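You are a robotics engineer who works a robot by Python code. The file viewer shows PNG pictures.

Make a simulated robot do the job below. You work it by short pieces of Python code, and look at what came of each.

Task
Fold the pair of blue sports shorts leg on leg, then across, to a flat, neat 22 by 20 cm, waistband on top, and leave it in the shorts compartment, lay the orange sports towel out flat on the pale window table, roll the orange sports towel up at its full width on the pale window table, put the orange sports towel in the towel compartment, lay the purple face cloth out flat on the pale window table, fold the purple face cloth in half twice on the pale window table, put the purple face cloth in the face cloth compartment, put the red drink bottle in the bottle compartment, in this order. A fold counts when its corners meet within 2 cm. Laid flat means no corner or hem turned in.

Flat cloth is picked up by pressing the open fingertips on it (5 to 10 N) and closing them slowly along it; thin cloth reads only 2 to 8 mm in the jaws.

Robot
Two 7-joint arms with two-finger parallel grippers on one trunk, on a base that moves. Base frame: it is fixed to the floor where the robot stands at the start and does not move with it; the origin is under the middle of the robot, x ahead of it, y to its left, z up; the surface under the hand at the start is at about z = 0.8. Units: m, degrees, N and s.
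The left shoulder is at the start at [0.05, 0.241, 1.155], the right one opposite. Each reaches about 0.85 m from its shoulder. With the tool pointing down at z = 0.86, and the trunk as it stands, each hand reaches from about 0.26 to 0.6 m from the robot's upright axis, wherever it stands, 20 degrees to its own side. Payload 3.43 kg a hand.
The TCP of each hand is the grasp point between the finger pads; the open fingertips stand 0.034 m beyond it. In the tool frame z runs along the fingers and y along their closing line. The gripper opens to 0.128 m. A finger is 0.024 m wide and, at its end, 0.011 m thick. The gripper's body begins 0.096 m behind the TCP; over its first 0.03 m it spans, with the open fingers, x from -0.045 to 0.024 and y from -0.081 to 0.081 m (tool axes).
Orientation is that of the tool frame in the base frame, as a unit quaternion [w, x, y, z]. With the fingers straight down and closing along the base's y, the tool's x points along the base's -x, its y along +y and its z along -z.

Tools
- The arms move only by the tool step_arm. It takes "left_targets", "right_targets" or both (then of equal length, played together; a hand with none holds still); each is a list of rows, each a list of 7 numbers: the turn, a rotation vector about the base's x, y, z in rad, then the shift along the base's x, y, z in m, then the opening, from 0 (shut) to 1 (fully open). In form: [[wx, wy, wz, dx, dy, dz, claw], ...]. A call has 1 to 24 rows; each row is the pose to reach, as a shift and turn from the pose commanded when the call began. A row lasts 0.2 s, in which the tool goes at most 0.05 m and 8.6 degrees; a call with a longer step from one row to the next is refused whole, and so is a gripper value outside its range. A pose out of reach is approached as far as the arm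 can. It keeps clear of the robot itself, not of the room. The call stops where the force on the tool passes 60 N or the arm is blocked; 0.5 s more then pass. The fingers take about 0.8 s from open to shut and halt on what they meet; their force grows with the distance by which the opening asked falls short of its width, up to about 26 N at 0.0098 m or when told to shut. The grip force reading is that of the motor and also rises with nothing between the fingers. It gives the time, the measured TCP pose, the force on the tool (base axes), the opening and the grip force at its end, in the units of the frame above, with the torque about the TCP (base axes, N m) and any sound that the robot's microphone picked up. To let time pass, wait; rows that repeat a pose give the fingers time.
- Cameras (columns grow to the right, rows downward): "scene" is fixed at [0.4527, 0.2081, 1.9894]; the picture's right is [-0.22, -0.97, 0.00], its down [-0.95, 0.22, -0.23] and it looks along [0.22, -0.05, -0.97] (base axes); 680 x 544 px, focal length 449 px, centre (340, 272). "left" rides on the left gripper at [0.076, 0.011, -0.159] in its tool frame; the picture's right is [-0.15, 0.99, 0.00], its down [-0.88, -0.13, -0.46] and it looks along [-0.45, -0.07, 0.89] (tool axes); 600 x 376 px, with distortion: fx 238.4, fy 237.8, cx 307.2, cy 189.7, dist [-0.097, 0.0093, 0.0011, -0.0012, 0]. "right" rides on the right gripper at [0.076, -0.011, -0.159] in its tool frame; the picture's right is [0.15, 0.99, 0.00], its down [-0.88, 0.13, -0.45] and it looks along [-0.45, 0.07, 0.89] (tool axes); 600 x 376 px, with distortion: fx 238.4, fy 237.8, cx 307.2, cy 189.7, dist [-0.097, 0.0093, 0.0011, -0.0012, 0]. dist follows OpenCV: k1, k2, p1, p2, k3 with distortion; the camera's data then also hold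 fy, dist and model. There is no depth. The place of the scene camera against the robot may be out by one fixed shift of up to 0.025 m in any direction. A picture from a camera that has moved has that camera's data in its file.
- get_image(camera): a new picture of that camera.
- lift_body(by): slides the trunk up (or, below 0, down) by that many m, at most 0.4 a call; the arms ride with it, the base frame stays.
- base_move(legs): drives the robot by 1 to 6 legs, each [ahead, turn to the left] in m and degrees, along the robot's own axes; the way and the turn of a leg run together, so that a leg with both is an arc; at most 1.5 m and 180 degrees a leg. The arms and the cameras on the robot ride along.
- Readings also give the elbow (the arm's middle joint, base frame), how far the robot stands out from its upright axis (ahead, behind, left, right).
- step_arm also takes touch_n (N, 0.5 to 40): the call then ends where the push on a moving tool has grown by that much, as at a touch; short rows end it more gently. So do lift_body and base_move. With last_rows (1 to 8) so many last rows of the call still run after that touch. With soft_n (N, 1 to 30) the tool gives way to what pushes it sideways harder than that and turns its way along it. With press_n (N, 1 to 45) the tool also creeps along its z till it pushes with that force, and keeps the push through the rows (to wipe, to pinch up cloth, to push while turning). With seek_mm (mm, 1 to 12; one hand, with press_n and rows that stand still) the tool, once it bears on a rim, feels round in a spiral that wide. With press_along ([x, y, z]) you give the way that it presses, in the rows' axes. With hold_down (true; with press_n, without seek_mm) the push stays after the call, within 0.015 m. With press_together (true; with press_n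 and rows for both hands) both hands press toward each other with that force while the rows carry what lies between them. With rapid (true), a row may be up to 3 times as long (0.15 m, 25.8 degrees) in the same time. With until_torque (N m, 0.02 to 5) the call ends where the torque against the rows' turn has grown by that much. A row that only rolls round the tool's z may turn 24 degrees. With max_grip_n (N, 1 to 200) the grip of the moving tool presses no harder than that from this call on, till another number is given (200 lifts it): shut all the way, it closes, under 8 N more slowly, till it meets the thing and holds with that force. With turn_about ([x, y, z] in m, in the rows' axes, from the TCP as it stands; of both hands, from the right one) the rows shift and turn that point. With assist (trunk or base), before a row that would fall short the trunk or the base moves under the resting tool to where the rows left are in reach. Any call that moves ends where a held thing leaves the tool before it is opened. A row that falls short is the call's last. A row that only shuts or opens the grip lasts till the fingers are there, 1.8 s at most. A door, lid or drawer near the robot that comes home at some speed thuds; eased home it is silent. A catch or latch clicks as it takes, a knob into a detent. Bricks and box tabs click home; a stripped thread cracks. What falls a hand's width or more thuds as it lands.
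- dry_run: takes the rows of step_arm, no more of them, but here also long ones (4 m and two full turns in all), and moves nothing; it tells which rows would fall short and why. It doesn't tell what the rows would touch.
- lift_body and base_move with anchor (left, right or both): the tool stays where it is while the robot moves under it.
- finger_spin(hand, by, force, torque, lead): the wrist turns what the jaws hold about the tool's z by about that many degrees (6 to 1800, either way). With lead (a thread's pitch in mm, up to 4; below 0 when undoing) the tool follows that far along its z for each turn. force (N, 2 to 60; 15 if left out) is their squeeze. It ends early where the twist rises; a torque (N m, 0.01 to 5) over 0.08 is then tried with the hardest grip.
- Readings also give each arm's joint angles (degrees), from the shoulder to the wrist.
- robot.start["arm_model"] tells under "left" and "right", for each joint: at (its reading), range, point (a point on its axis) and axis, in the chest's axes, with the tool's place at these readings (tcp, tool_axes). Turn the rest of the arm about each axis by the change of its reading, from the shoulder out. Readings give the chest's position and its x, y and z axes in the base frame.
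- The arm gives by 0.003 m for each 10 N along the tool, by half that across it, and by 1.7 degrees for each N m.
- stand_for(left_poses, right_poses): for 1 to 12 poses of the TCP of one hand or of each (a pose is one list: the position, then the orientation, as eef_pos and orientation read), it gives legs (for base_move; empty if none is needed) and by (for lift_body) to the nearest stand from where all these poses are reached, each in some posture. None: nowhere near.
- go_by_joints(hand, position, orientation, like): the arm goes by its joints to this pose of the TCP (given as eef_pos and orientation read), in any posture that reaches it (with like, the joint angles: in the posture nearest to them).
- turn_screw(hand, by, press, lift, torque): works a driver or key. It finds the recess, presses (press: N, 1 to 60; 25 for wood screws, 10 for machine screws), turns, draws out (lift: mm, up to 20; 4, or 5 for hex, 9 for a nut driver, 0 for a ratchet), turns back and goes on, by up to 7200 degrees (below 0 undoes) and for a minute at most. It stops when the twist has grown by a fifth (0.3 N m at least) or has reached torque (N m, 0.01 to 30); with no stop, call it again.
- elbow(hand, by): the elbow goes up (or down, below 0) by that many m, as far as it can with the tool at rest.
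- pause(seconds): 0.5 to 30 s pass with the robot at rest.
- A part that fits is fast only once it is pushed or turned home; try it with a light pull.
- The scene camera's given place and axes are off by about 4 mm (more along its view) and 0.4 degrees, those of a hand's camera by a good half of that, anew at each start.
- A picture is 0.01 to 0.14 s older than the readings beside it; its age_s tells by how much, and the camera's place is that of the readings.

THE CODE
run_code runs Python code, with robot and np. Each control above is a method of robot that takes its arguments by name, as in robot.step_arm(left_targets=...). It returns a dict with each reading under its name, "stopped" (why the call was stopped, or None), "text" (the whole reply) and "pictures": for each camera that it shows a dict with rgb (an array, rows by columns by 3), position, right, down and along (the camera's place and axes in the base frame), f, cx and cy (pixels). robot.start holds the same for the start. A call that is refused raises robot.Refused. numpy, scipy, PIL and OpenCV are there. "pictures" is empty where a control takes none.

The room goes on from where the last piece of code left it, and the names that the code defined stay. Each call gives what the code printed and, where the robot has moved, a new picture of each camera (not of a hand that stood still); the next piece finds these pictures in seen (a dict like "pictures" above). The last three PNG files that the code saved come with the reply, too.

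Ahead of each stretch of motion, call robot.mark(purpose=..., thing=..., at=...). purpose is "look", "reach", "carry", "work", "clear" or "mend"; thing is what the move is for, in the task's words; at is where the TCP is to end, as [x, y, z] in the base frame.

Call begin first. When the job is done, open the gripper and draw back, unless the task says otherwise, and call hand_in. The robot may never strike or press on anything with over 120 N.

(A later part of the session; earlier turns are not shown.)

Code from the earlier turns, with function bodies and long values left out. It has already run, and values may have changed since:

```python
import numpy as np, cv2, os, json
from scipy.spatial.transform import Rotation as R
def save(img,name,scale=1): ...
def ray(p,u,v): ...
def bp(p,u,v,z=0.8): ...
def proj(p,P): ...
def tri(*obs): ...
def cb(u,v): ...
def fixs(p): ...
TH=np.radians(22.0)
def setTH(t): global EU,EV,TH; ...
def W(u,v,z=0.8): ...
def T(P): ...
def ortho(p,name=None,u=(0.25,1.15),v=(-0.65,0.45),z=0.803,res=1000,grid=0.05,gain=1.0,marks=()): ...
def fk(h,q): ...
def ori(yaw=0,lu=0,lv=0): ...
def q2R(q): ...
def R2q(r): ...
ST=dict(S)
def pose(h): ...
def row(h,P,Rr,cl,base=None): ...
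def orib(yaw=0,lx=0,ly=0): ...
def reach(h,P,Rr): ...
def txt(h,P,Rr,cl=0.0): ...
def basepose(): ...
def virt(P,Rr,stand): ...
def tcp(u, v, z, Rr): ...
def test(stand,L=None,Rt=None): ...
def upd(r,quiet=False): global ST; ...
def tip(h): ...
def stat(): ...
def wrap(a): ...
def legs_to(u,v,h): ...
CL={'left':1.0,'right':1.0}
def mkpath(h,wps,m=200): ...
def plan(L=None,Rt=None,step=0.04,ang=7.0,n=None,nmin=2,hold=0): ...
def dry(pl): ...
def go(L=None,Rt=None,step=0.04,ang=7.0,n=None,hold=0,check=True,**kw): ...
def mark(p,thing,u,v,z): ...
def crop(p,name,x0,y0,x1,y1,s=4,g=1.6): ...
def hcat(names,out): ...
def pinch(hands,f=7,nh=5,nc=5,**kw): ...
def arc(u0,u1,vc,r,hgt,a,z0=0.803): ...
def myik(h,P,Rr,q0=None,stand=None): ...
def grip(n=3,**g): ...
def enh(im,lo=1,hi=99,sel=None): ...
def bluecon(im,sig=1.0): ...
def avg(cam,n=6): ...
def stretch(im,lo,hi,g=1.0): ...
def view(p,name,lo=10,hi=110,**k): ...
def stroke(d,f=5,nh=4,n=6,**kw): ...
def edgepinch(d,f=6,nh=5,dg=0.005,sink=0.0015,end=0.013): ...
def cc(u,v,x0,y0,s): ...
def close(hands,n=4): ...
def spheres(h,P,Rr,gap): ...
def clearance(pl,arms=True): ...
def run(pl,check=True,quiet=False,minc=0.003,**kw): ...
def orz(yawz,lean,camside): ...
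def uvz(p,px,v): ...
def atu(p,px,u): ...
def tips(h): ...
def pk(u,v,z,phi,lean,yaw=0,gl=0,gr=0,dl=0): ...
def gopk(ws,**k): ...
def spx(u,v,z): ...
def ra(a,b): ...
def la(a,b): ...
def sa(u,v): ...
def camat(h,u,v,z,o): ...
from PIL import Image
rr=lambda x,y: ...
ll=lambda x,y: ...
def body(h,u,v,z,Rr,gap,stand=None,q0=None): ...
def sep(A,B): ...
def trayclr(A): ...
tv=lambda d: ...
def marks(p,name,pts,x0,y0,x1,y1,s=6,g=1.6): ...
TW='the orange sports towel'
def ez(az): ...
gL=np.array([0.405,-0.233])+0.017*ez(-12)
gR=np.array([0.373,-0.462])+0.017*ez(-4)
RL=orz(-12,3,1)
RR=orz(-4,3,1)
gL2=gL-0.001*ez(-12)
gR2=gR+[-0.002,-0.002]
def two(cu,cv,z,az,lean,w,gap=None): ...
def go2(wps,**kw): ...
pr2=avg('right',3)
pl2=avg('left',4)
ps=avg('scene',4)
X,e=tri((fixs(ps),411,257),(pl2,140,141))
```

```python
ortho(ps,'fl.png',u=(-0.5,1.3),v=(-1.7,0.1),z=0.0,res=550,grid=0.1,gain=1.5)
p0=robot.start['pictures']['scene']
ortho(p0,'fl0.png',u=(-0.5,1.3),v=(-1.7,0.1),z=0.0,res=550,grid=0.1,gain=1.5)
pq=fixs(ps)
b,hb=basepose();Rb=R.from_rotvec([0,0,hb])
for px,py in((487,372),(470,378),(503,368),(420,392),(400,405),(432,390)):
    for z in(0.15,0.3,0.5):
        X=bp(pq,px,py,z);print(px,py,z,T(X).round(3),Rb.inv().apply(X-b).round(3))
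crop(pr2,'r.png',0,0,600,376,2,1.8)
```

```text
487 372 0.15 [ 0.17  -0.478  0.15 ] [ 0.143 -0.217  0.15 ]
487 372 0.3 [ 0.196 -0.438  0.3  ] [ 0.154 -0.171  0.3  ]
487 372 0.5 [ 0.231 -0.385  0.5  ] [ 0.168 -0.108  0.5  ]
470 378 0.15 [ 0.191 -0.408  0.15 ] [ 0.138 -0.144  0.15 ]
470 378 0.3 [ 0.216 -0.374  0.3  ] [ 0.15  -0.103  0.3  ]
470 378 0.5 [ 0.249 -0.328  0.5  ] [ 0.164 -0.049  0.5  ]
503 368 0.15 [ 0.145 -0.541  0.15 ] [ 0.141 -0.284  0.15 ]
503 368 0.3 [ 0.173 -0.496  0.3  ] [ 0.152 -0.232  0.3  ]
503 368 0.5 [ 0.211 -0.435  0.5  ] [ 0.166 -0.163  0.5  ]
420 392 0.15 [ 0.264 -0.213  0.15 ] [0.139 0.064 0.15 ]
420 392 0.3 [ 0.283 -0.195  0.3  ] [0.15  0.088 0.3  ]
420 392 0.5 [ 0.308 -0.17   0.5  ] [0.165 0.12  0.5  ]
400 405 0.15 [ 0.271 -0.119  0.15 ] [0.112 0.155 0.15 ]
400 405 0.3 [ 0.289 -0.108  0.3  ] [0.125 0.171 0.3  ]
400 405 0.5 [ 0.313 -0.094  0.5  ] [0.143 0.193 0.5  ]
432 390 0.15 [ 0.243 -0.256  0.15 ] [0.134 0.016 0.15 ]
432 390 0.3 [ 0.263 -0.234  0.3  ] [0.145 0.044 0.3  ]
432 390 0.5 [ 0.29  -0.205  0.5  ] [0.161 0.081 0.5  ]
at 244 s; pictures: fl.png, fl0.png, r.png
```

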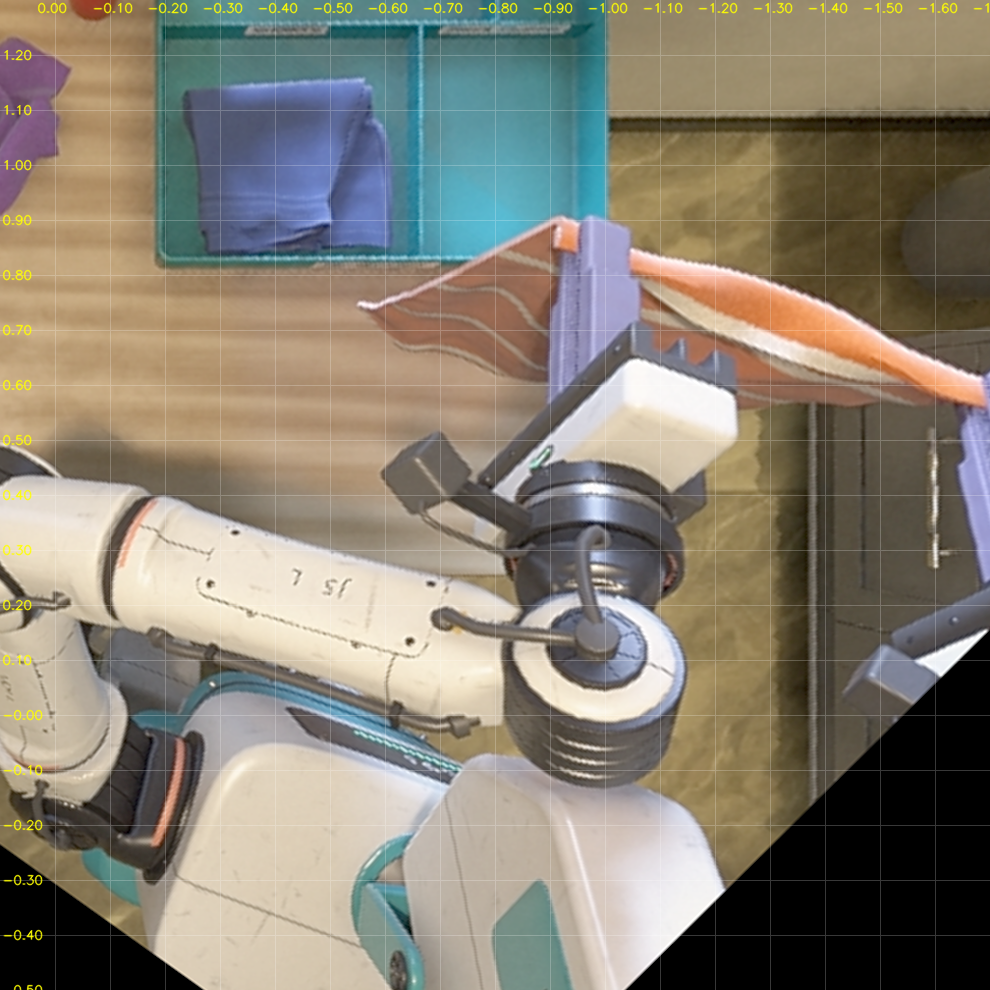

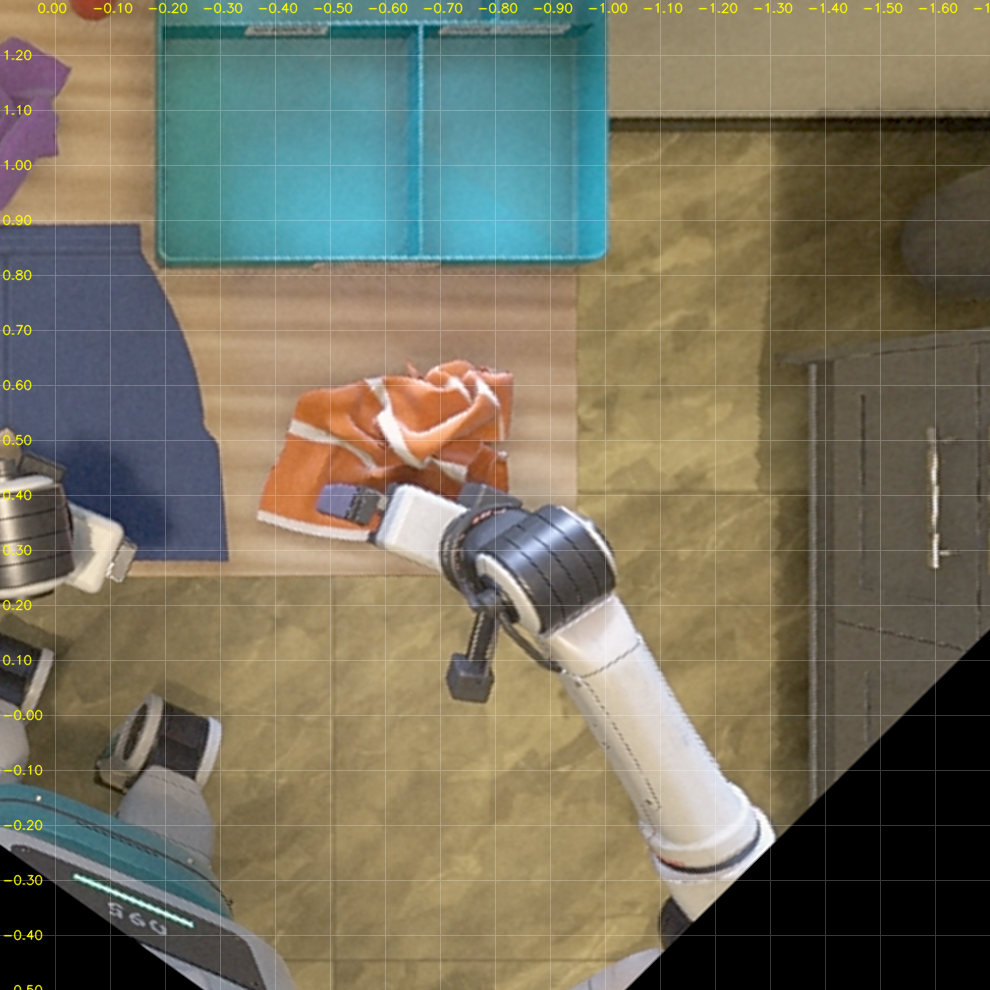

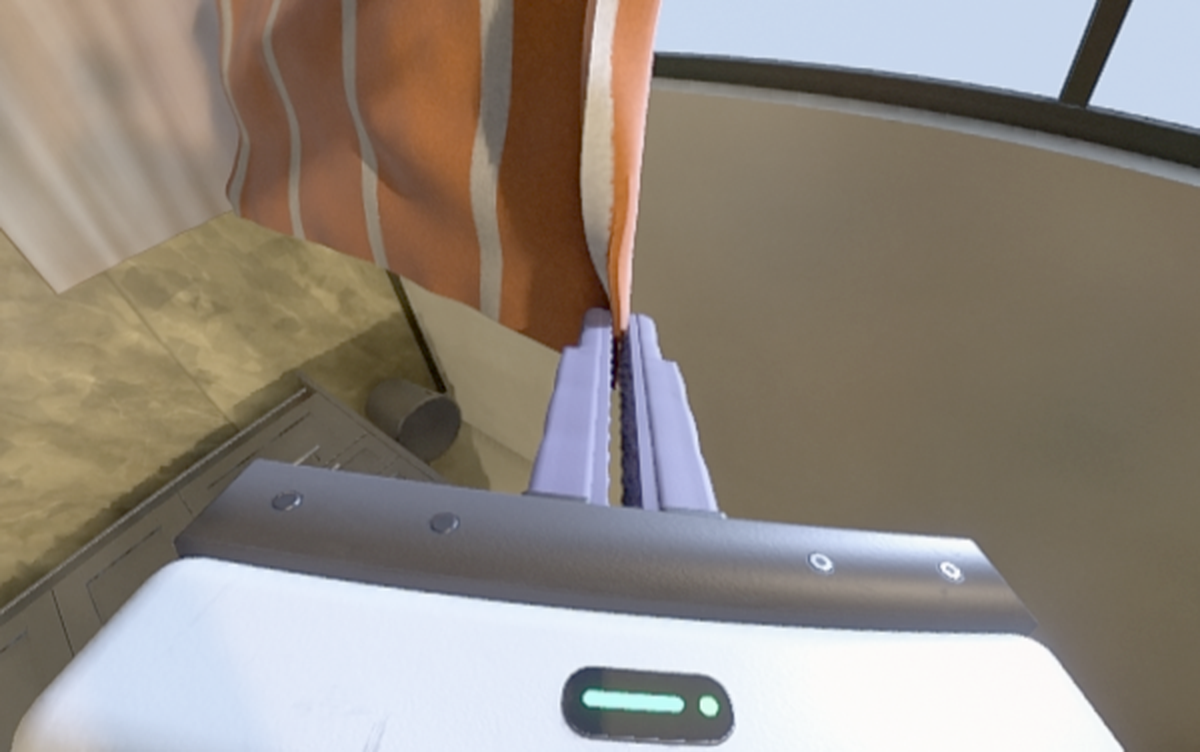

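```python
mark('carry',TW,0.515,-0.32,1.40)
r=upd(robot.base_move(legs=[[0,-79.6],[0.28,0]]));print(r.get('stopped'),r['text'][-400:])
```

```text
t=249.8 base [ 0.0569 -0.4936] -101.6 chestz 1.1541
   left tip [ 0.0715 -0.9876  1.3972] gap 0.0045 gf 25.9 F [ 0.  -1.7 -1.8] q [ 143   27  -77   88   88 -101  -29]
   right tip [-0.1548 -0.9399  1.3968] gap 0.0057 gf 5.8 F [ 1.6 -0.2 -0.9] q [156  28 -95  88 -80  90 -29]
None _gap: 0.0057
right_gripper_force: 5.8
right_joint angles: [156.0, 27.7, -95.2, 88.4, -80.4, 90.4, -29.4]
right_elbow: [-0.087, -0.668, 1.413]
trunk travel left (down, up): [-0.325, 0.076]
robot x, y, heading: [0.2422, -0.4338, -79.0]
stands out: [0.49, 0.28, 0.43, 0.43]
chest position: [0.2412, -0.4339, 1.1541]
chest axes: [[0.1931, -0.9812, -0.0004], [0.9812, 0.1931, 0.0], [0.0001, -0.0004, 1.0]]
at 250 s; pictures: scene, right, left
```

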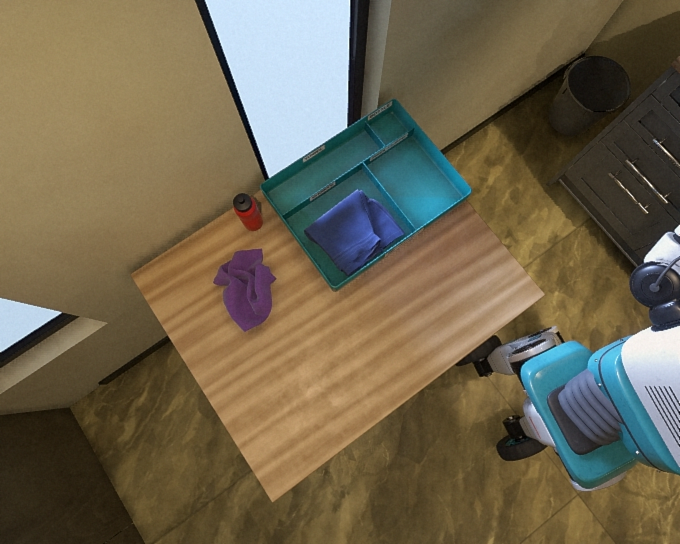

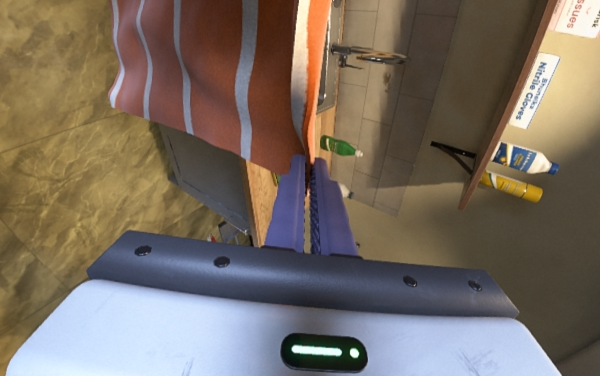

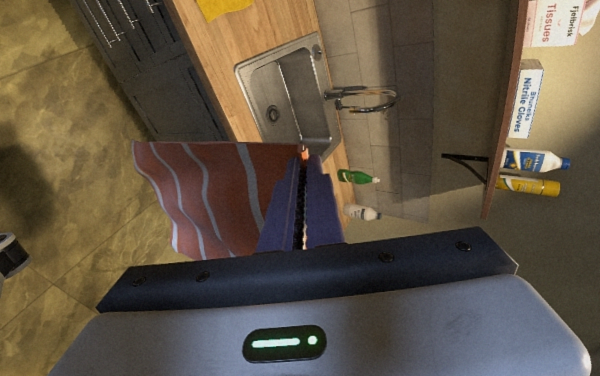

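```python
r=upd(robot.base_move(legs=[[0.594,101.6],[0.085,25]]));print(r.get('stopped'))
b,hb=basepose();print(T(b),np.degrees(hb-TH))
```

```text
t=260.0 base [ 0.4611 -0.8863] 23.8 chestz 1.1541
   left tip [ 0.8566 -0.5879  1.3973] gap 0.0045 gf 25.8 F [ 0.8  1.5 -1.6] q [ 143   26  -77   88   88 -102  -29]
   right tip [ 0.9479 -0.8004  1.3971] gap 0.0057 gf 4.9 F [-2.9  0.9 -1.3] q [156  28 -95  89 -81  90 -30]
None
[ 0.4611 -0.8863  0.    ] 23.799999999999997
at 260 s; pictures: scene, right, left
```

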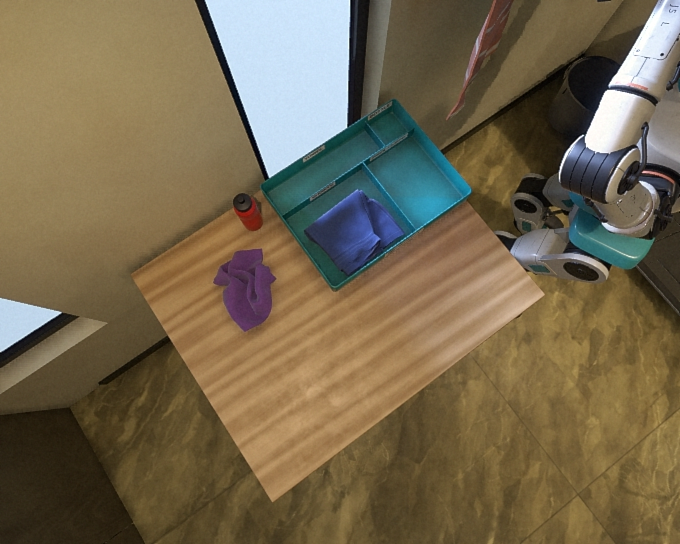

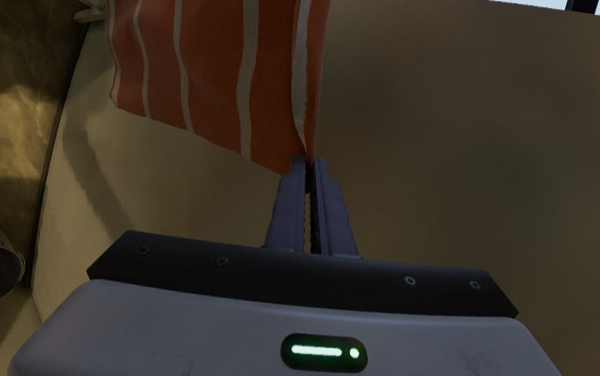

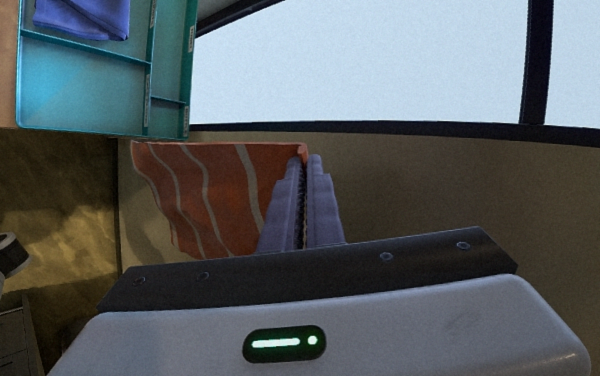

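```python
ps=avg('scene',6);pq=fixs(ps)
crop(ps,'s.png',460,150,660,340,5,1.8)
b,hb=basepose();Rb=R.from_rotvec([0,0,hb])
for px,py,z in((497,235,0.1),(497,235,0.2),(510,240,0.15),(530,178,0.45),(530,178,0.1),(515,200,0.1),(515,200,0.45),(520,315,0.0),(585,270,0.45),(585,270,0.65)):
    X=bp(pq,px,py,z);print(px,py,z,T(X).round(3),Rb.inv().apply(X-b).round(3))
for cam in('left','right'):
    crop(robot.start['pictures'][cam],cam+'0.png',0,0,600,376,2,2.0)
```

```text
497 235 0.1 [ 0.589 -0.906  0.1  ] [ 0.11 -0.07  0.1 ]
497 235 0.2 [ 0.584 -0.857  0.2  ] [ 0.124 -0.023  0.2  ]
510 240 0.15 [ 0.537 -0.912  0.15 ] [ 0.059 -0.055  0.15 ]
530 178 0.45 [ 0.67  -0.978  0.45 ] [ 0.154 -0.168  0.45 ]
530 178 0.1 [ 0.711 -1.203  0.1  ] [ 0.1   -0.391  0.1  ]
515 200 0.1 [ 0.669 -1.078  0.1  ] [ 0.113 -0.259  0.1  ]
515 200 0.45 [ 0.636 -0.876  0.45 ] [ 0.165 -0.061  0.45 ]
520 315 0.0 [ 0.249 -0.797  0.   ] [-0.158  0.167  0.   ]
585 270 0.45 [ 0.292 -0.905  0.45 ] [-0.162  0.051  0.45 ]
585 270 0.65 [ 0.318 -0.786  0.65 ] [-0.09  0.15  0.65]
at 264 s; pictures: s.png, left0.png, right0.png
```

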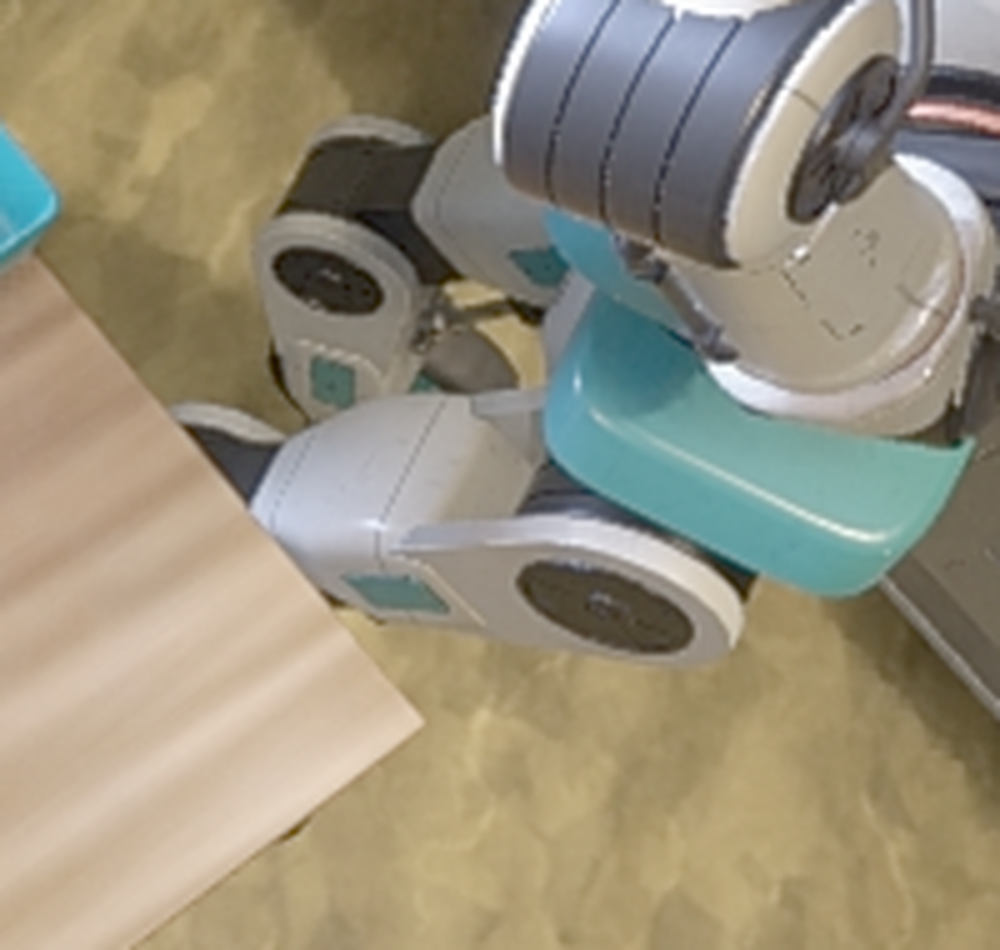

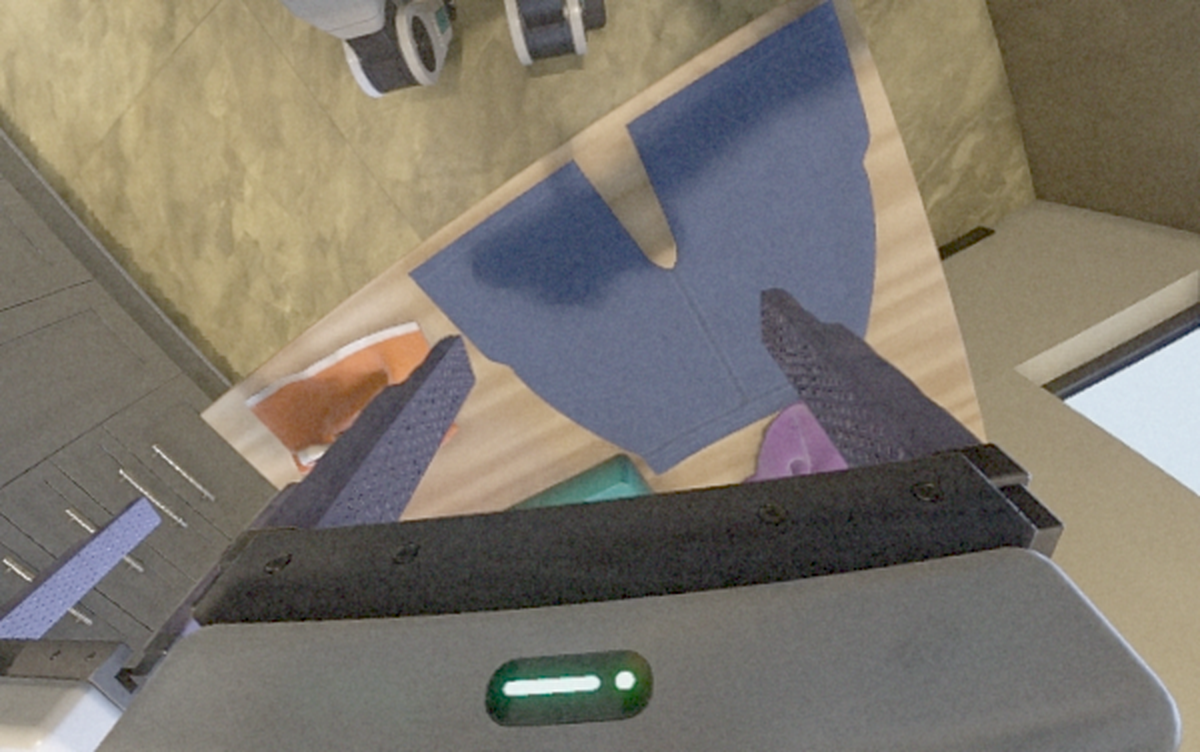

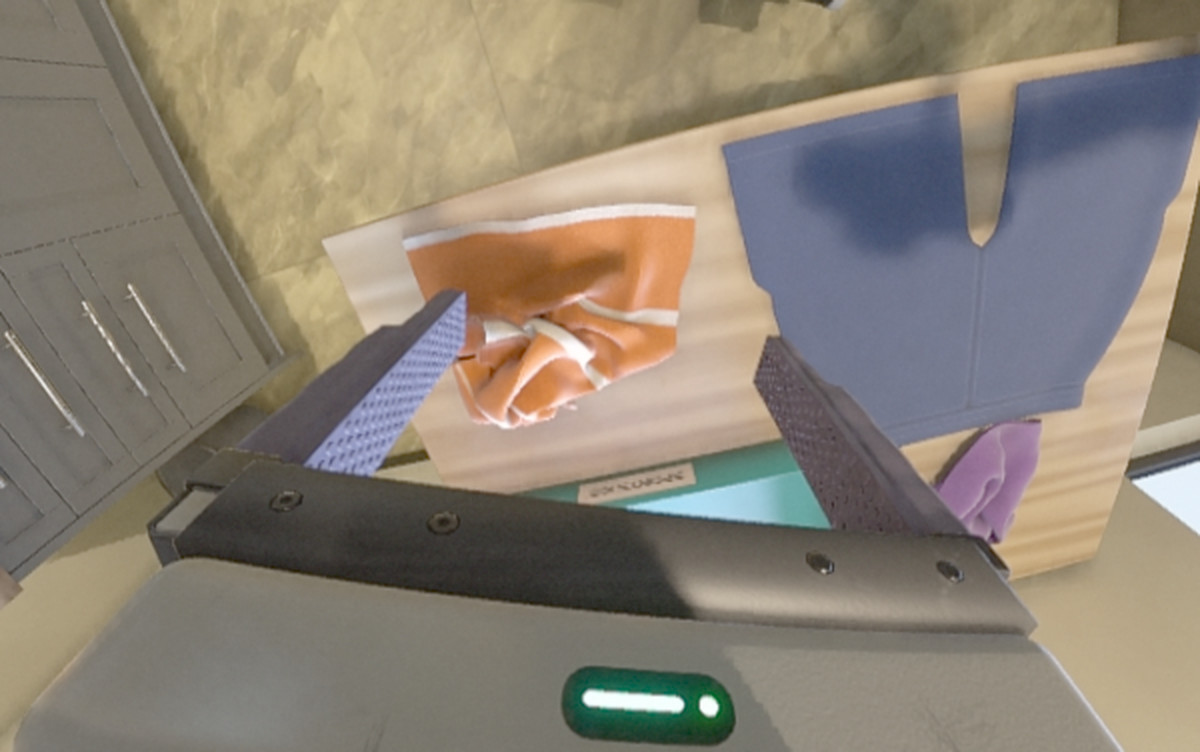

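```python
r=upd(robot.base_move(legs=[[0.108,66.5]]));print(r.get('stopped'))
```

```text
STOPPED: stopped in leg 1: the robot was blocked (the scanner: something stands in the base's way); the commanded pose is now the measured one
t=270.4 base [ 0.5111 -0.839 ] 66.3 chestz 1.1541
   left tip [ 0.6002 -0.3512  1.3975] gap 0.0045 gf 25.5 F [ 0.1  2.6 -1.1] q [ 143   26  -77   88   88 -102  -29]
   right tip [ 0.8109 -0.4459  1.3974] gap 0.0057 gf 4.6 F [-1.8 -1.4 -1.2] q [156  28 -95  88 -81  90 -30]
stopped in leg 1: the robot was blocked (the scanner: something stands in the base's way); the commanded pose is now the measured one
at 271 s; pictures: scene, right, left
```

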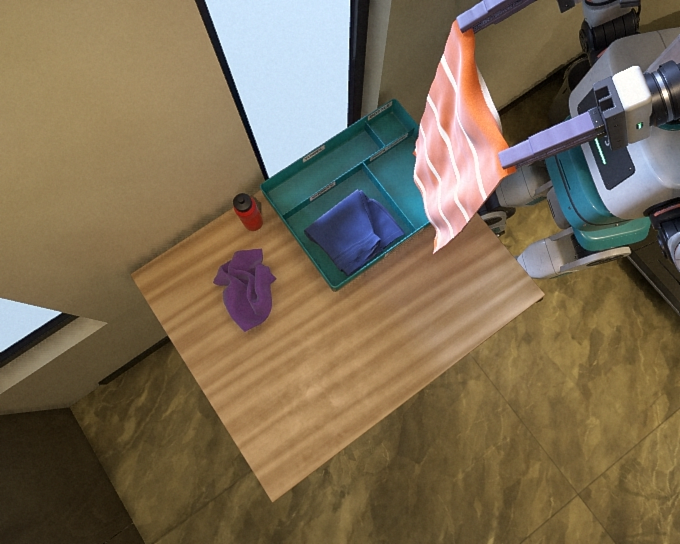

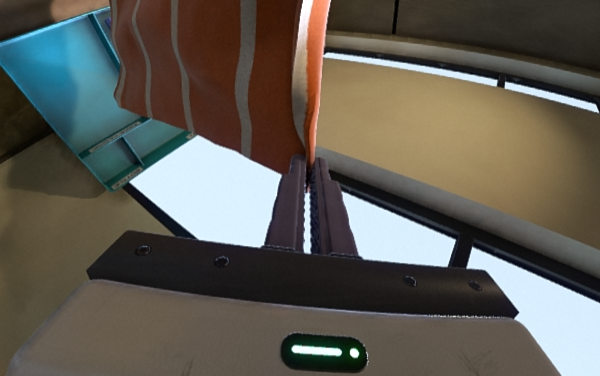

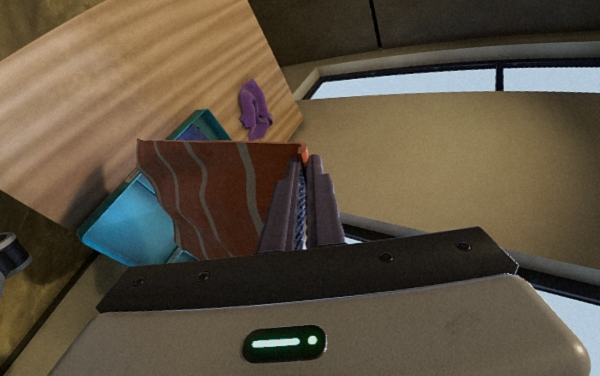

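```python
r=upd(robot.base_move(legs=[[0,24.0]]));print(r.get('stopped'))
```

```text
t=272.8 base [ 0.5065 -0.8399] 90.0 chestz 1.1541
   left tip [ 0.3958 -0.3567  1.3971] gap 0.0045 gf 26.1 F [-0.7  1.  -1.6] q [ 143   26  -77   88   88 -102  -29]
   right tip [ 0.6268 -0.3583  1.3971] gap 0.0057 gf 4.8 F [-1.5 -0.8 -0.9] q [156  28 -95  89 -81  90 -30]
None
at 273 s; pictures: scene, right, left
```

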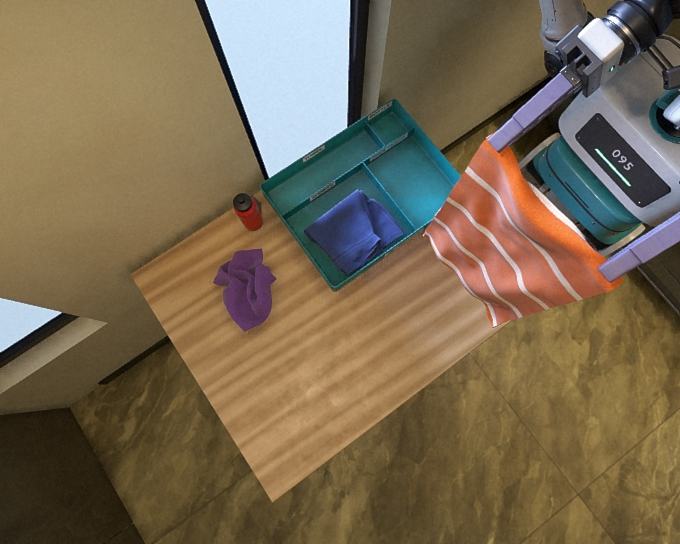

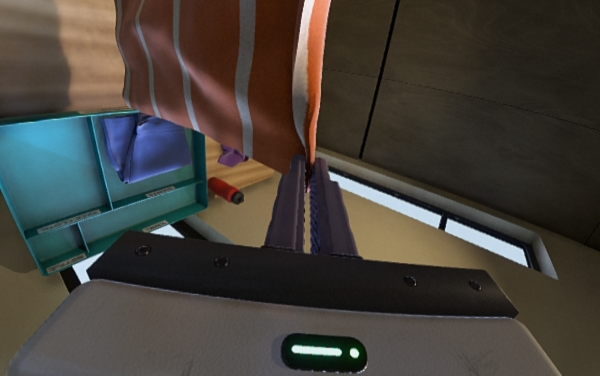

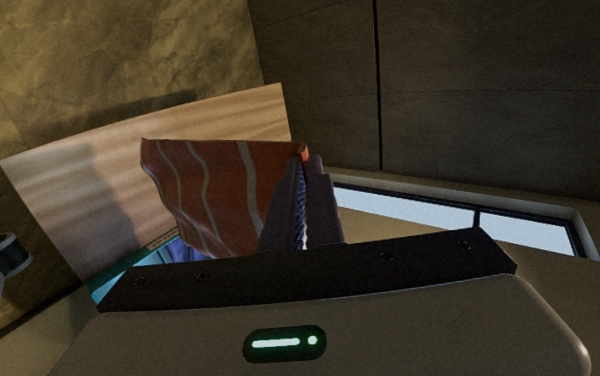

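```python
uc=0.513
wp1=[(uc,-0.2,1.36,90,65,0.23),(uc,0.02,1.275,90,80,0.23)]
wp2=[(uc,-0.005,1.24,90,78,0.23),(uc,-0.075,1.195,90,68,0.23),(uc,-0.2,1.085,90,50,0.23),(uc,-0.33,0.96,90,25,0.231),(uc,-0.42,0.875,90,3,0.232),(uc,-0.465,0.842,90,-12,0.232)]
L,Rt=zip(*[two(*w) for w in wp1+wp2]);pl=plan(list(L),list(Rt));print(len(pl['left']),clearance(pl),dry(pl))
for v,lean in((-0.46,-20),(-0.46,-45),(-0.42,-45),(-0.42,-55),(-0.38,-50),(-0.46,45),(-0.42,50),(-0.38,55)):
    L,Rt=two(uc,v,0.815,90,lean,0.19);print(v,lean,test((0.5065,-0.84,90),[L[:4]],[Rt[:4]])[:330])
```

```text
28 (0.068, 18, (25, 28)) every row is in reach
-0.46 -20 every row is in reach
-0.46 -45 every row is in reach
-0.42 -45 every row is in reach
-0.42 -55 left hand would fall short: row 1 (row 1: joint 3, 6 at its end (1 is at the shoulder); short by 0.031 m and 6.0 degrees; no clear posture reaches the last pose from here; it does with the base 0.1 m ahead and 0.0 to the left; it does with the tool turned by [28.0, 12.0, 0.0] degrees about the base axes; with assist the robot lo
-0.38 -50 left hand would fall short: row 1 (row 1: joint 6 at its end (1 is at the shoulder); short by 0.052 m and 9.0 degrees; no clear posture reaches the last pose from here; it does with the base 0.1 m ahead and 0.0 to the left; it does with the tool turned by [28.0, 11.0, 0.0] degrees about the base axes; with assist the robot looks
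-0.46 45 left hand would fall short: row 1 (row 1: joint 4 at its end (1 is at the shoulder); short by 0.228 m and 3.0 degrees; another posture of the arm reaches the last pose; with assist the robot looks for a place from which the rows are in reach)
right hand would fall short: row 1 (row 1: joint 4 at its end (1 is at the shoulder); s
-0.42 50 right hand would fall short: row 1 (row 1: joint 4 at its end (1 is at the shoulder); short by 0.207 m and 2.0 degrees; another posture of the arm reaches the last pose; with assist the robot looks for a place from which the rows are in reach)
-0.38 55 every row is in reach
at 276 s; pictures: scene
```

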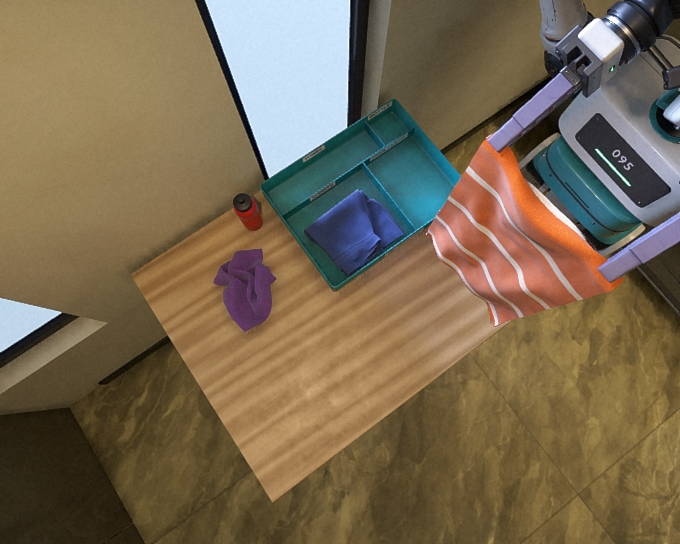

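```python
mark('work',TW,uc,-0.465,0.875)
r=go2(wp1,step=0.035)
r=go2(wp2,step=0.034)
ps=avg('scene',4)
view(ps,'sc_t.png',0,255,u=(0.30,0.72),v=(-0.6,0.1),z=0.805,res=1700,grid=0.05)
```

```text
t=279.3 base [ 0.5065 -0.8399] 90.0 chestz 1.1536
   left tip [0.3983 0.0209 1.2746] gap 0.0042 gf 25.9 F [-1.3  0.9 -1.7] q [109   8 -94  43  45 -42 -32]
   right tip [0.6278 0.0194 1.2745] gap 0.0057 gf 5.1 F [-1.3 -0.2 -1.8] q [ 115    8 -111   45 -124   37  -25]
t=285.9 base [ 0.5065 -0.8399] 90.0 chestz 1.1533
   left tip [ 0.3971 -0.4657  0.8428] gap 0.0042 gf 25.9 F [-1.1  0.6  0.5] q [ 91  32 -99 105 100 -85 -19]
   right tip [ 0.6286 -0.4644  0.8428] gap 0.0057 gf 5.3 F [0.7 0.7 0.7] q [ 104   30 -116  106  -71   73  -22]
at 286 s; pictures: scene, right, left, sc_t.png
```

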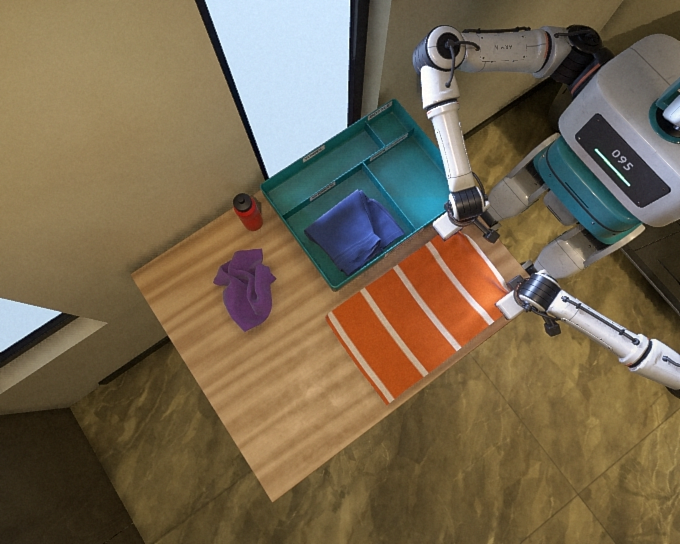

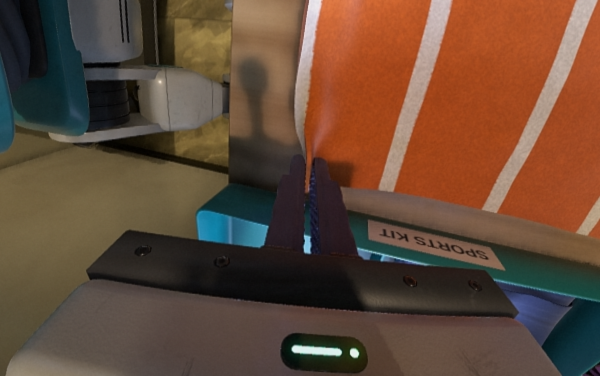

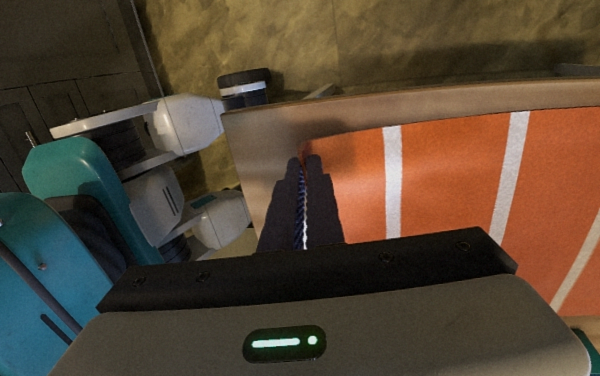

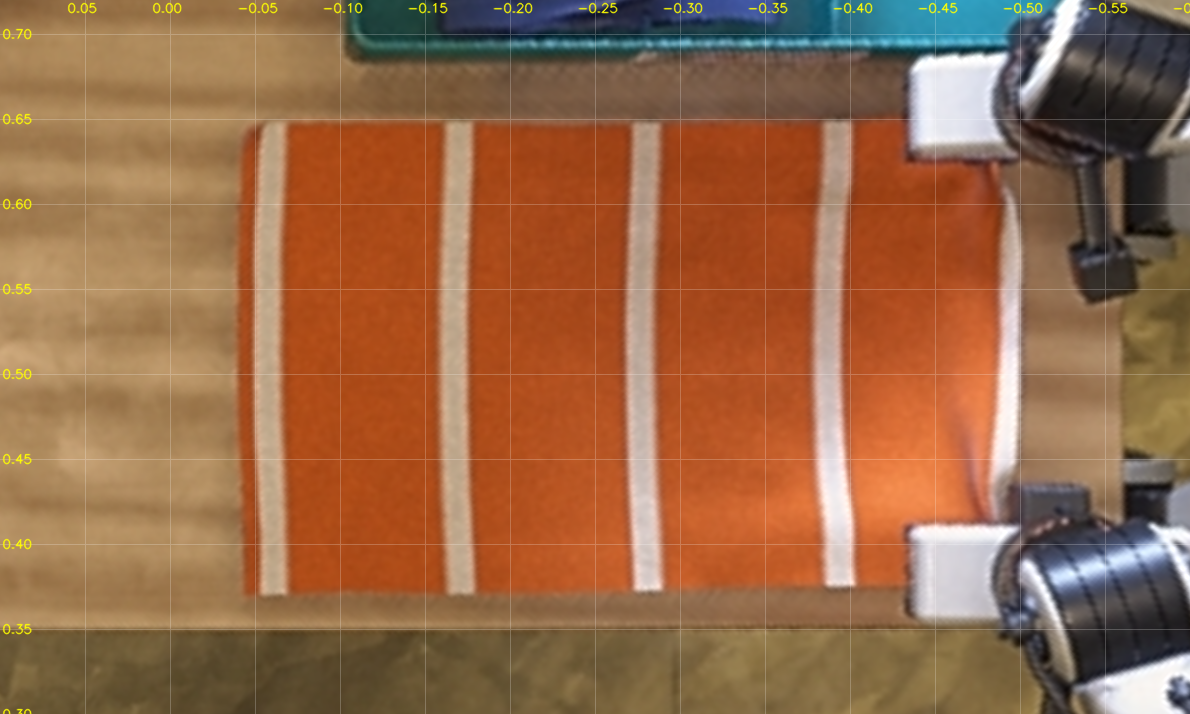

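```python
ps=avg('scene',14)
a=view(ps,None,0,255,u=(0.60,0.68),v=(-0.09,-0.01),z=0.805,res=7000,grid=0)
b=view(ps,None,0,255,u=(0.34,0.42),v=(-0.09,-0.01),z=0.805,res=7000,grid=0)
Image.fromarray(np.hstack([a,b])).save('c.png')
pr2=avg('right',6);pl2=avg('left',8)
crop(pl2,'l.png',420,200,600,376,5,1.6)
crop(pr2,'r.png',220,60,420,240,5,1.6)
print(proj(pl2,W(0.648,-0.045,0.805)),proj(pr2,W(0.648,-0.045,0.805)))
```

```text
Traceback (most recent call last):
  File "code99", line 4, in <module>
    Image.fromarray(np.hstack([a,b])).save('c.png')
                    ~~~~~~~~~^^^^^^^
ValueError: all the input array dimensions except for the concatenation axis must match exactly, but along dimension 0, the array at index 0 has size 561 and the array at index 1 has size 560
at 286 s; pictures: none, as the robot has not moved
```

```python
Image.fromarray(np.hstack([a[:560],b[:560]])).save('c.png')
pr2=avg('right',6);pl2=avg('left',8)
crop(pl2,'l.png',220,90,420,240,5,1.9)
crop(pr2,'r.png',220,60,420,240,5,1.6)
print(proj(pl2,W(0.648,-0.045,0.805)),proj(pr2,W(0.648,-0.045,0.805)))
```

```text
[639.0265 315.8571] [670.9197 257.498 ]
at 286 s; pictures: c.png, l.png, r.png
```

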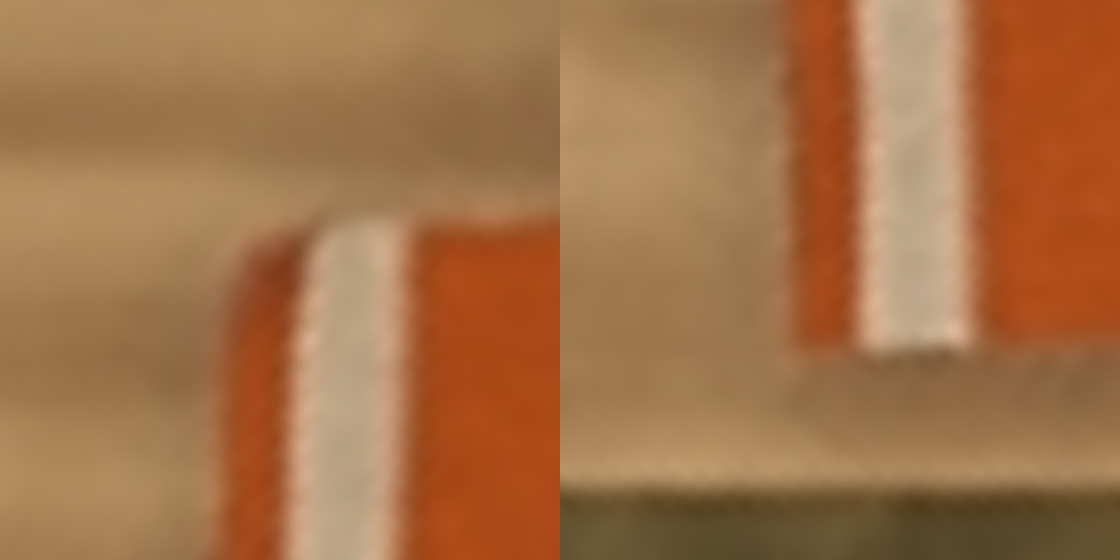

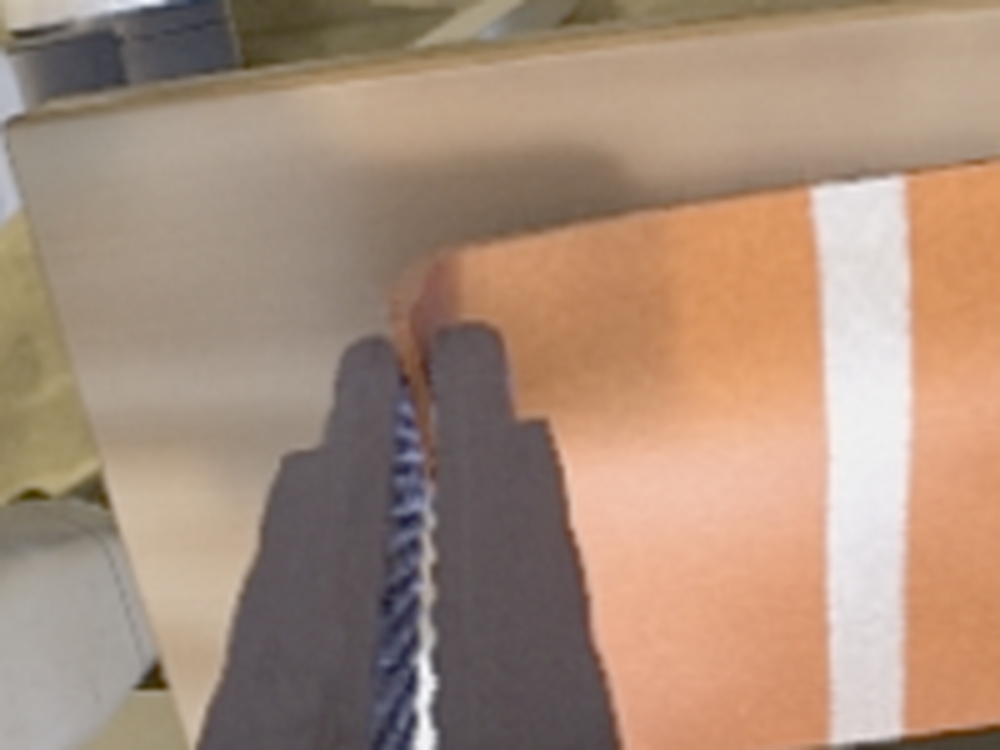

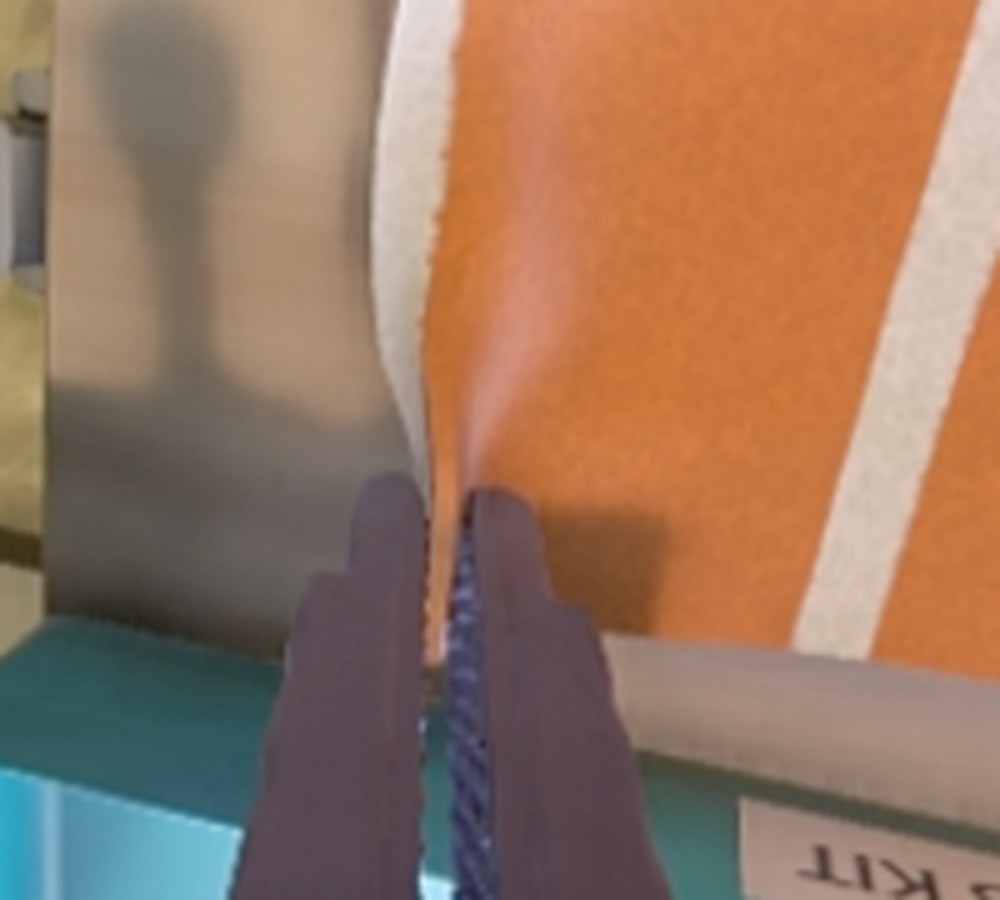

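```python
mark('clear',TW,uc,-0.47,0.88)
r=go2([(uc,-0.469,0.822,90,-22,0.232),(uc,-0.467,0.812,90,-28,0.232)],step=0.02)
rows={}
for h in('left','right'):
    D=-0.012*EV*np.cos(np.radians(28))+np.array([0,0,0.012*np.sin(np.radians(28))])
    rows[h+'_targets']=[[0,0,0,*map(float,D*k),float(g/0.128)] for k,g in((0.4,0.015),(1,0.03),(1,0.03))];CL[h]=0.03/0.128
r=upd(robot.step_arm(**rows),quiet=True)
r=go2([(uc,-0.472,0.84,90,-22,0.232),(uc,-0.46,0.865,90,-5,0.225)],step=0.025)
ps=avg('scene',6);pr2=avg('right',4);pl2=avg('left',6)
view(ps,'sc_t.png',0,255,u=(0.30,0.72),v=(-0.6,0.1),z=0.805,res=1700,grid=0.05)
crop(pl2,'l.png',180,60,420,260,4,1.9)
crop(pr2,'r.png',200,0,440,240,4,1.6)
```

```text
t=287.1 base [ 0.5065 -0.8399] 90.0 chestz 1.1534
   left tip [ 0.3967 -0.4673  0.8117] gap 0.0042 gf 26.4 F [-1.  -0.   0.6] q [ 84  26 -99  85 109 -92 -32]
   right tip [ 0.6292 -0.4675  0.8117] gap 0.0057 gf 4.6 F [-0.4 -0.1  4. ] q [  94   24 -115   86  -60   83  -37]
t=289.4 base [ 0.5065 -0.8399] 90.0 chestz 1.1538
   left tip [ 0.4008 -0.46    0.865 ] gap 0.0303 gf 0.0 F [-1.3  0.3 -0.1] q [ 94  33 -98 111  96 -84 -13]
   right tip [ 0.6252 -0.4603  0.8653] gap 0.0297 gf 0.0 F [ 0.8  0.2 -1. ] q [ 109   31 -116  112  -75   71  -15]
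at 289 s; pictures: scene, right, left, sc_t.png, l.png, r.png
```

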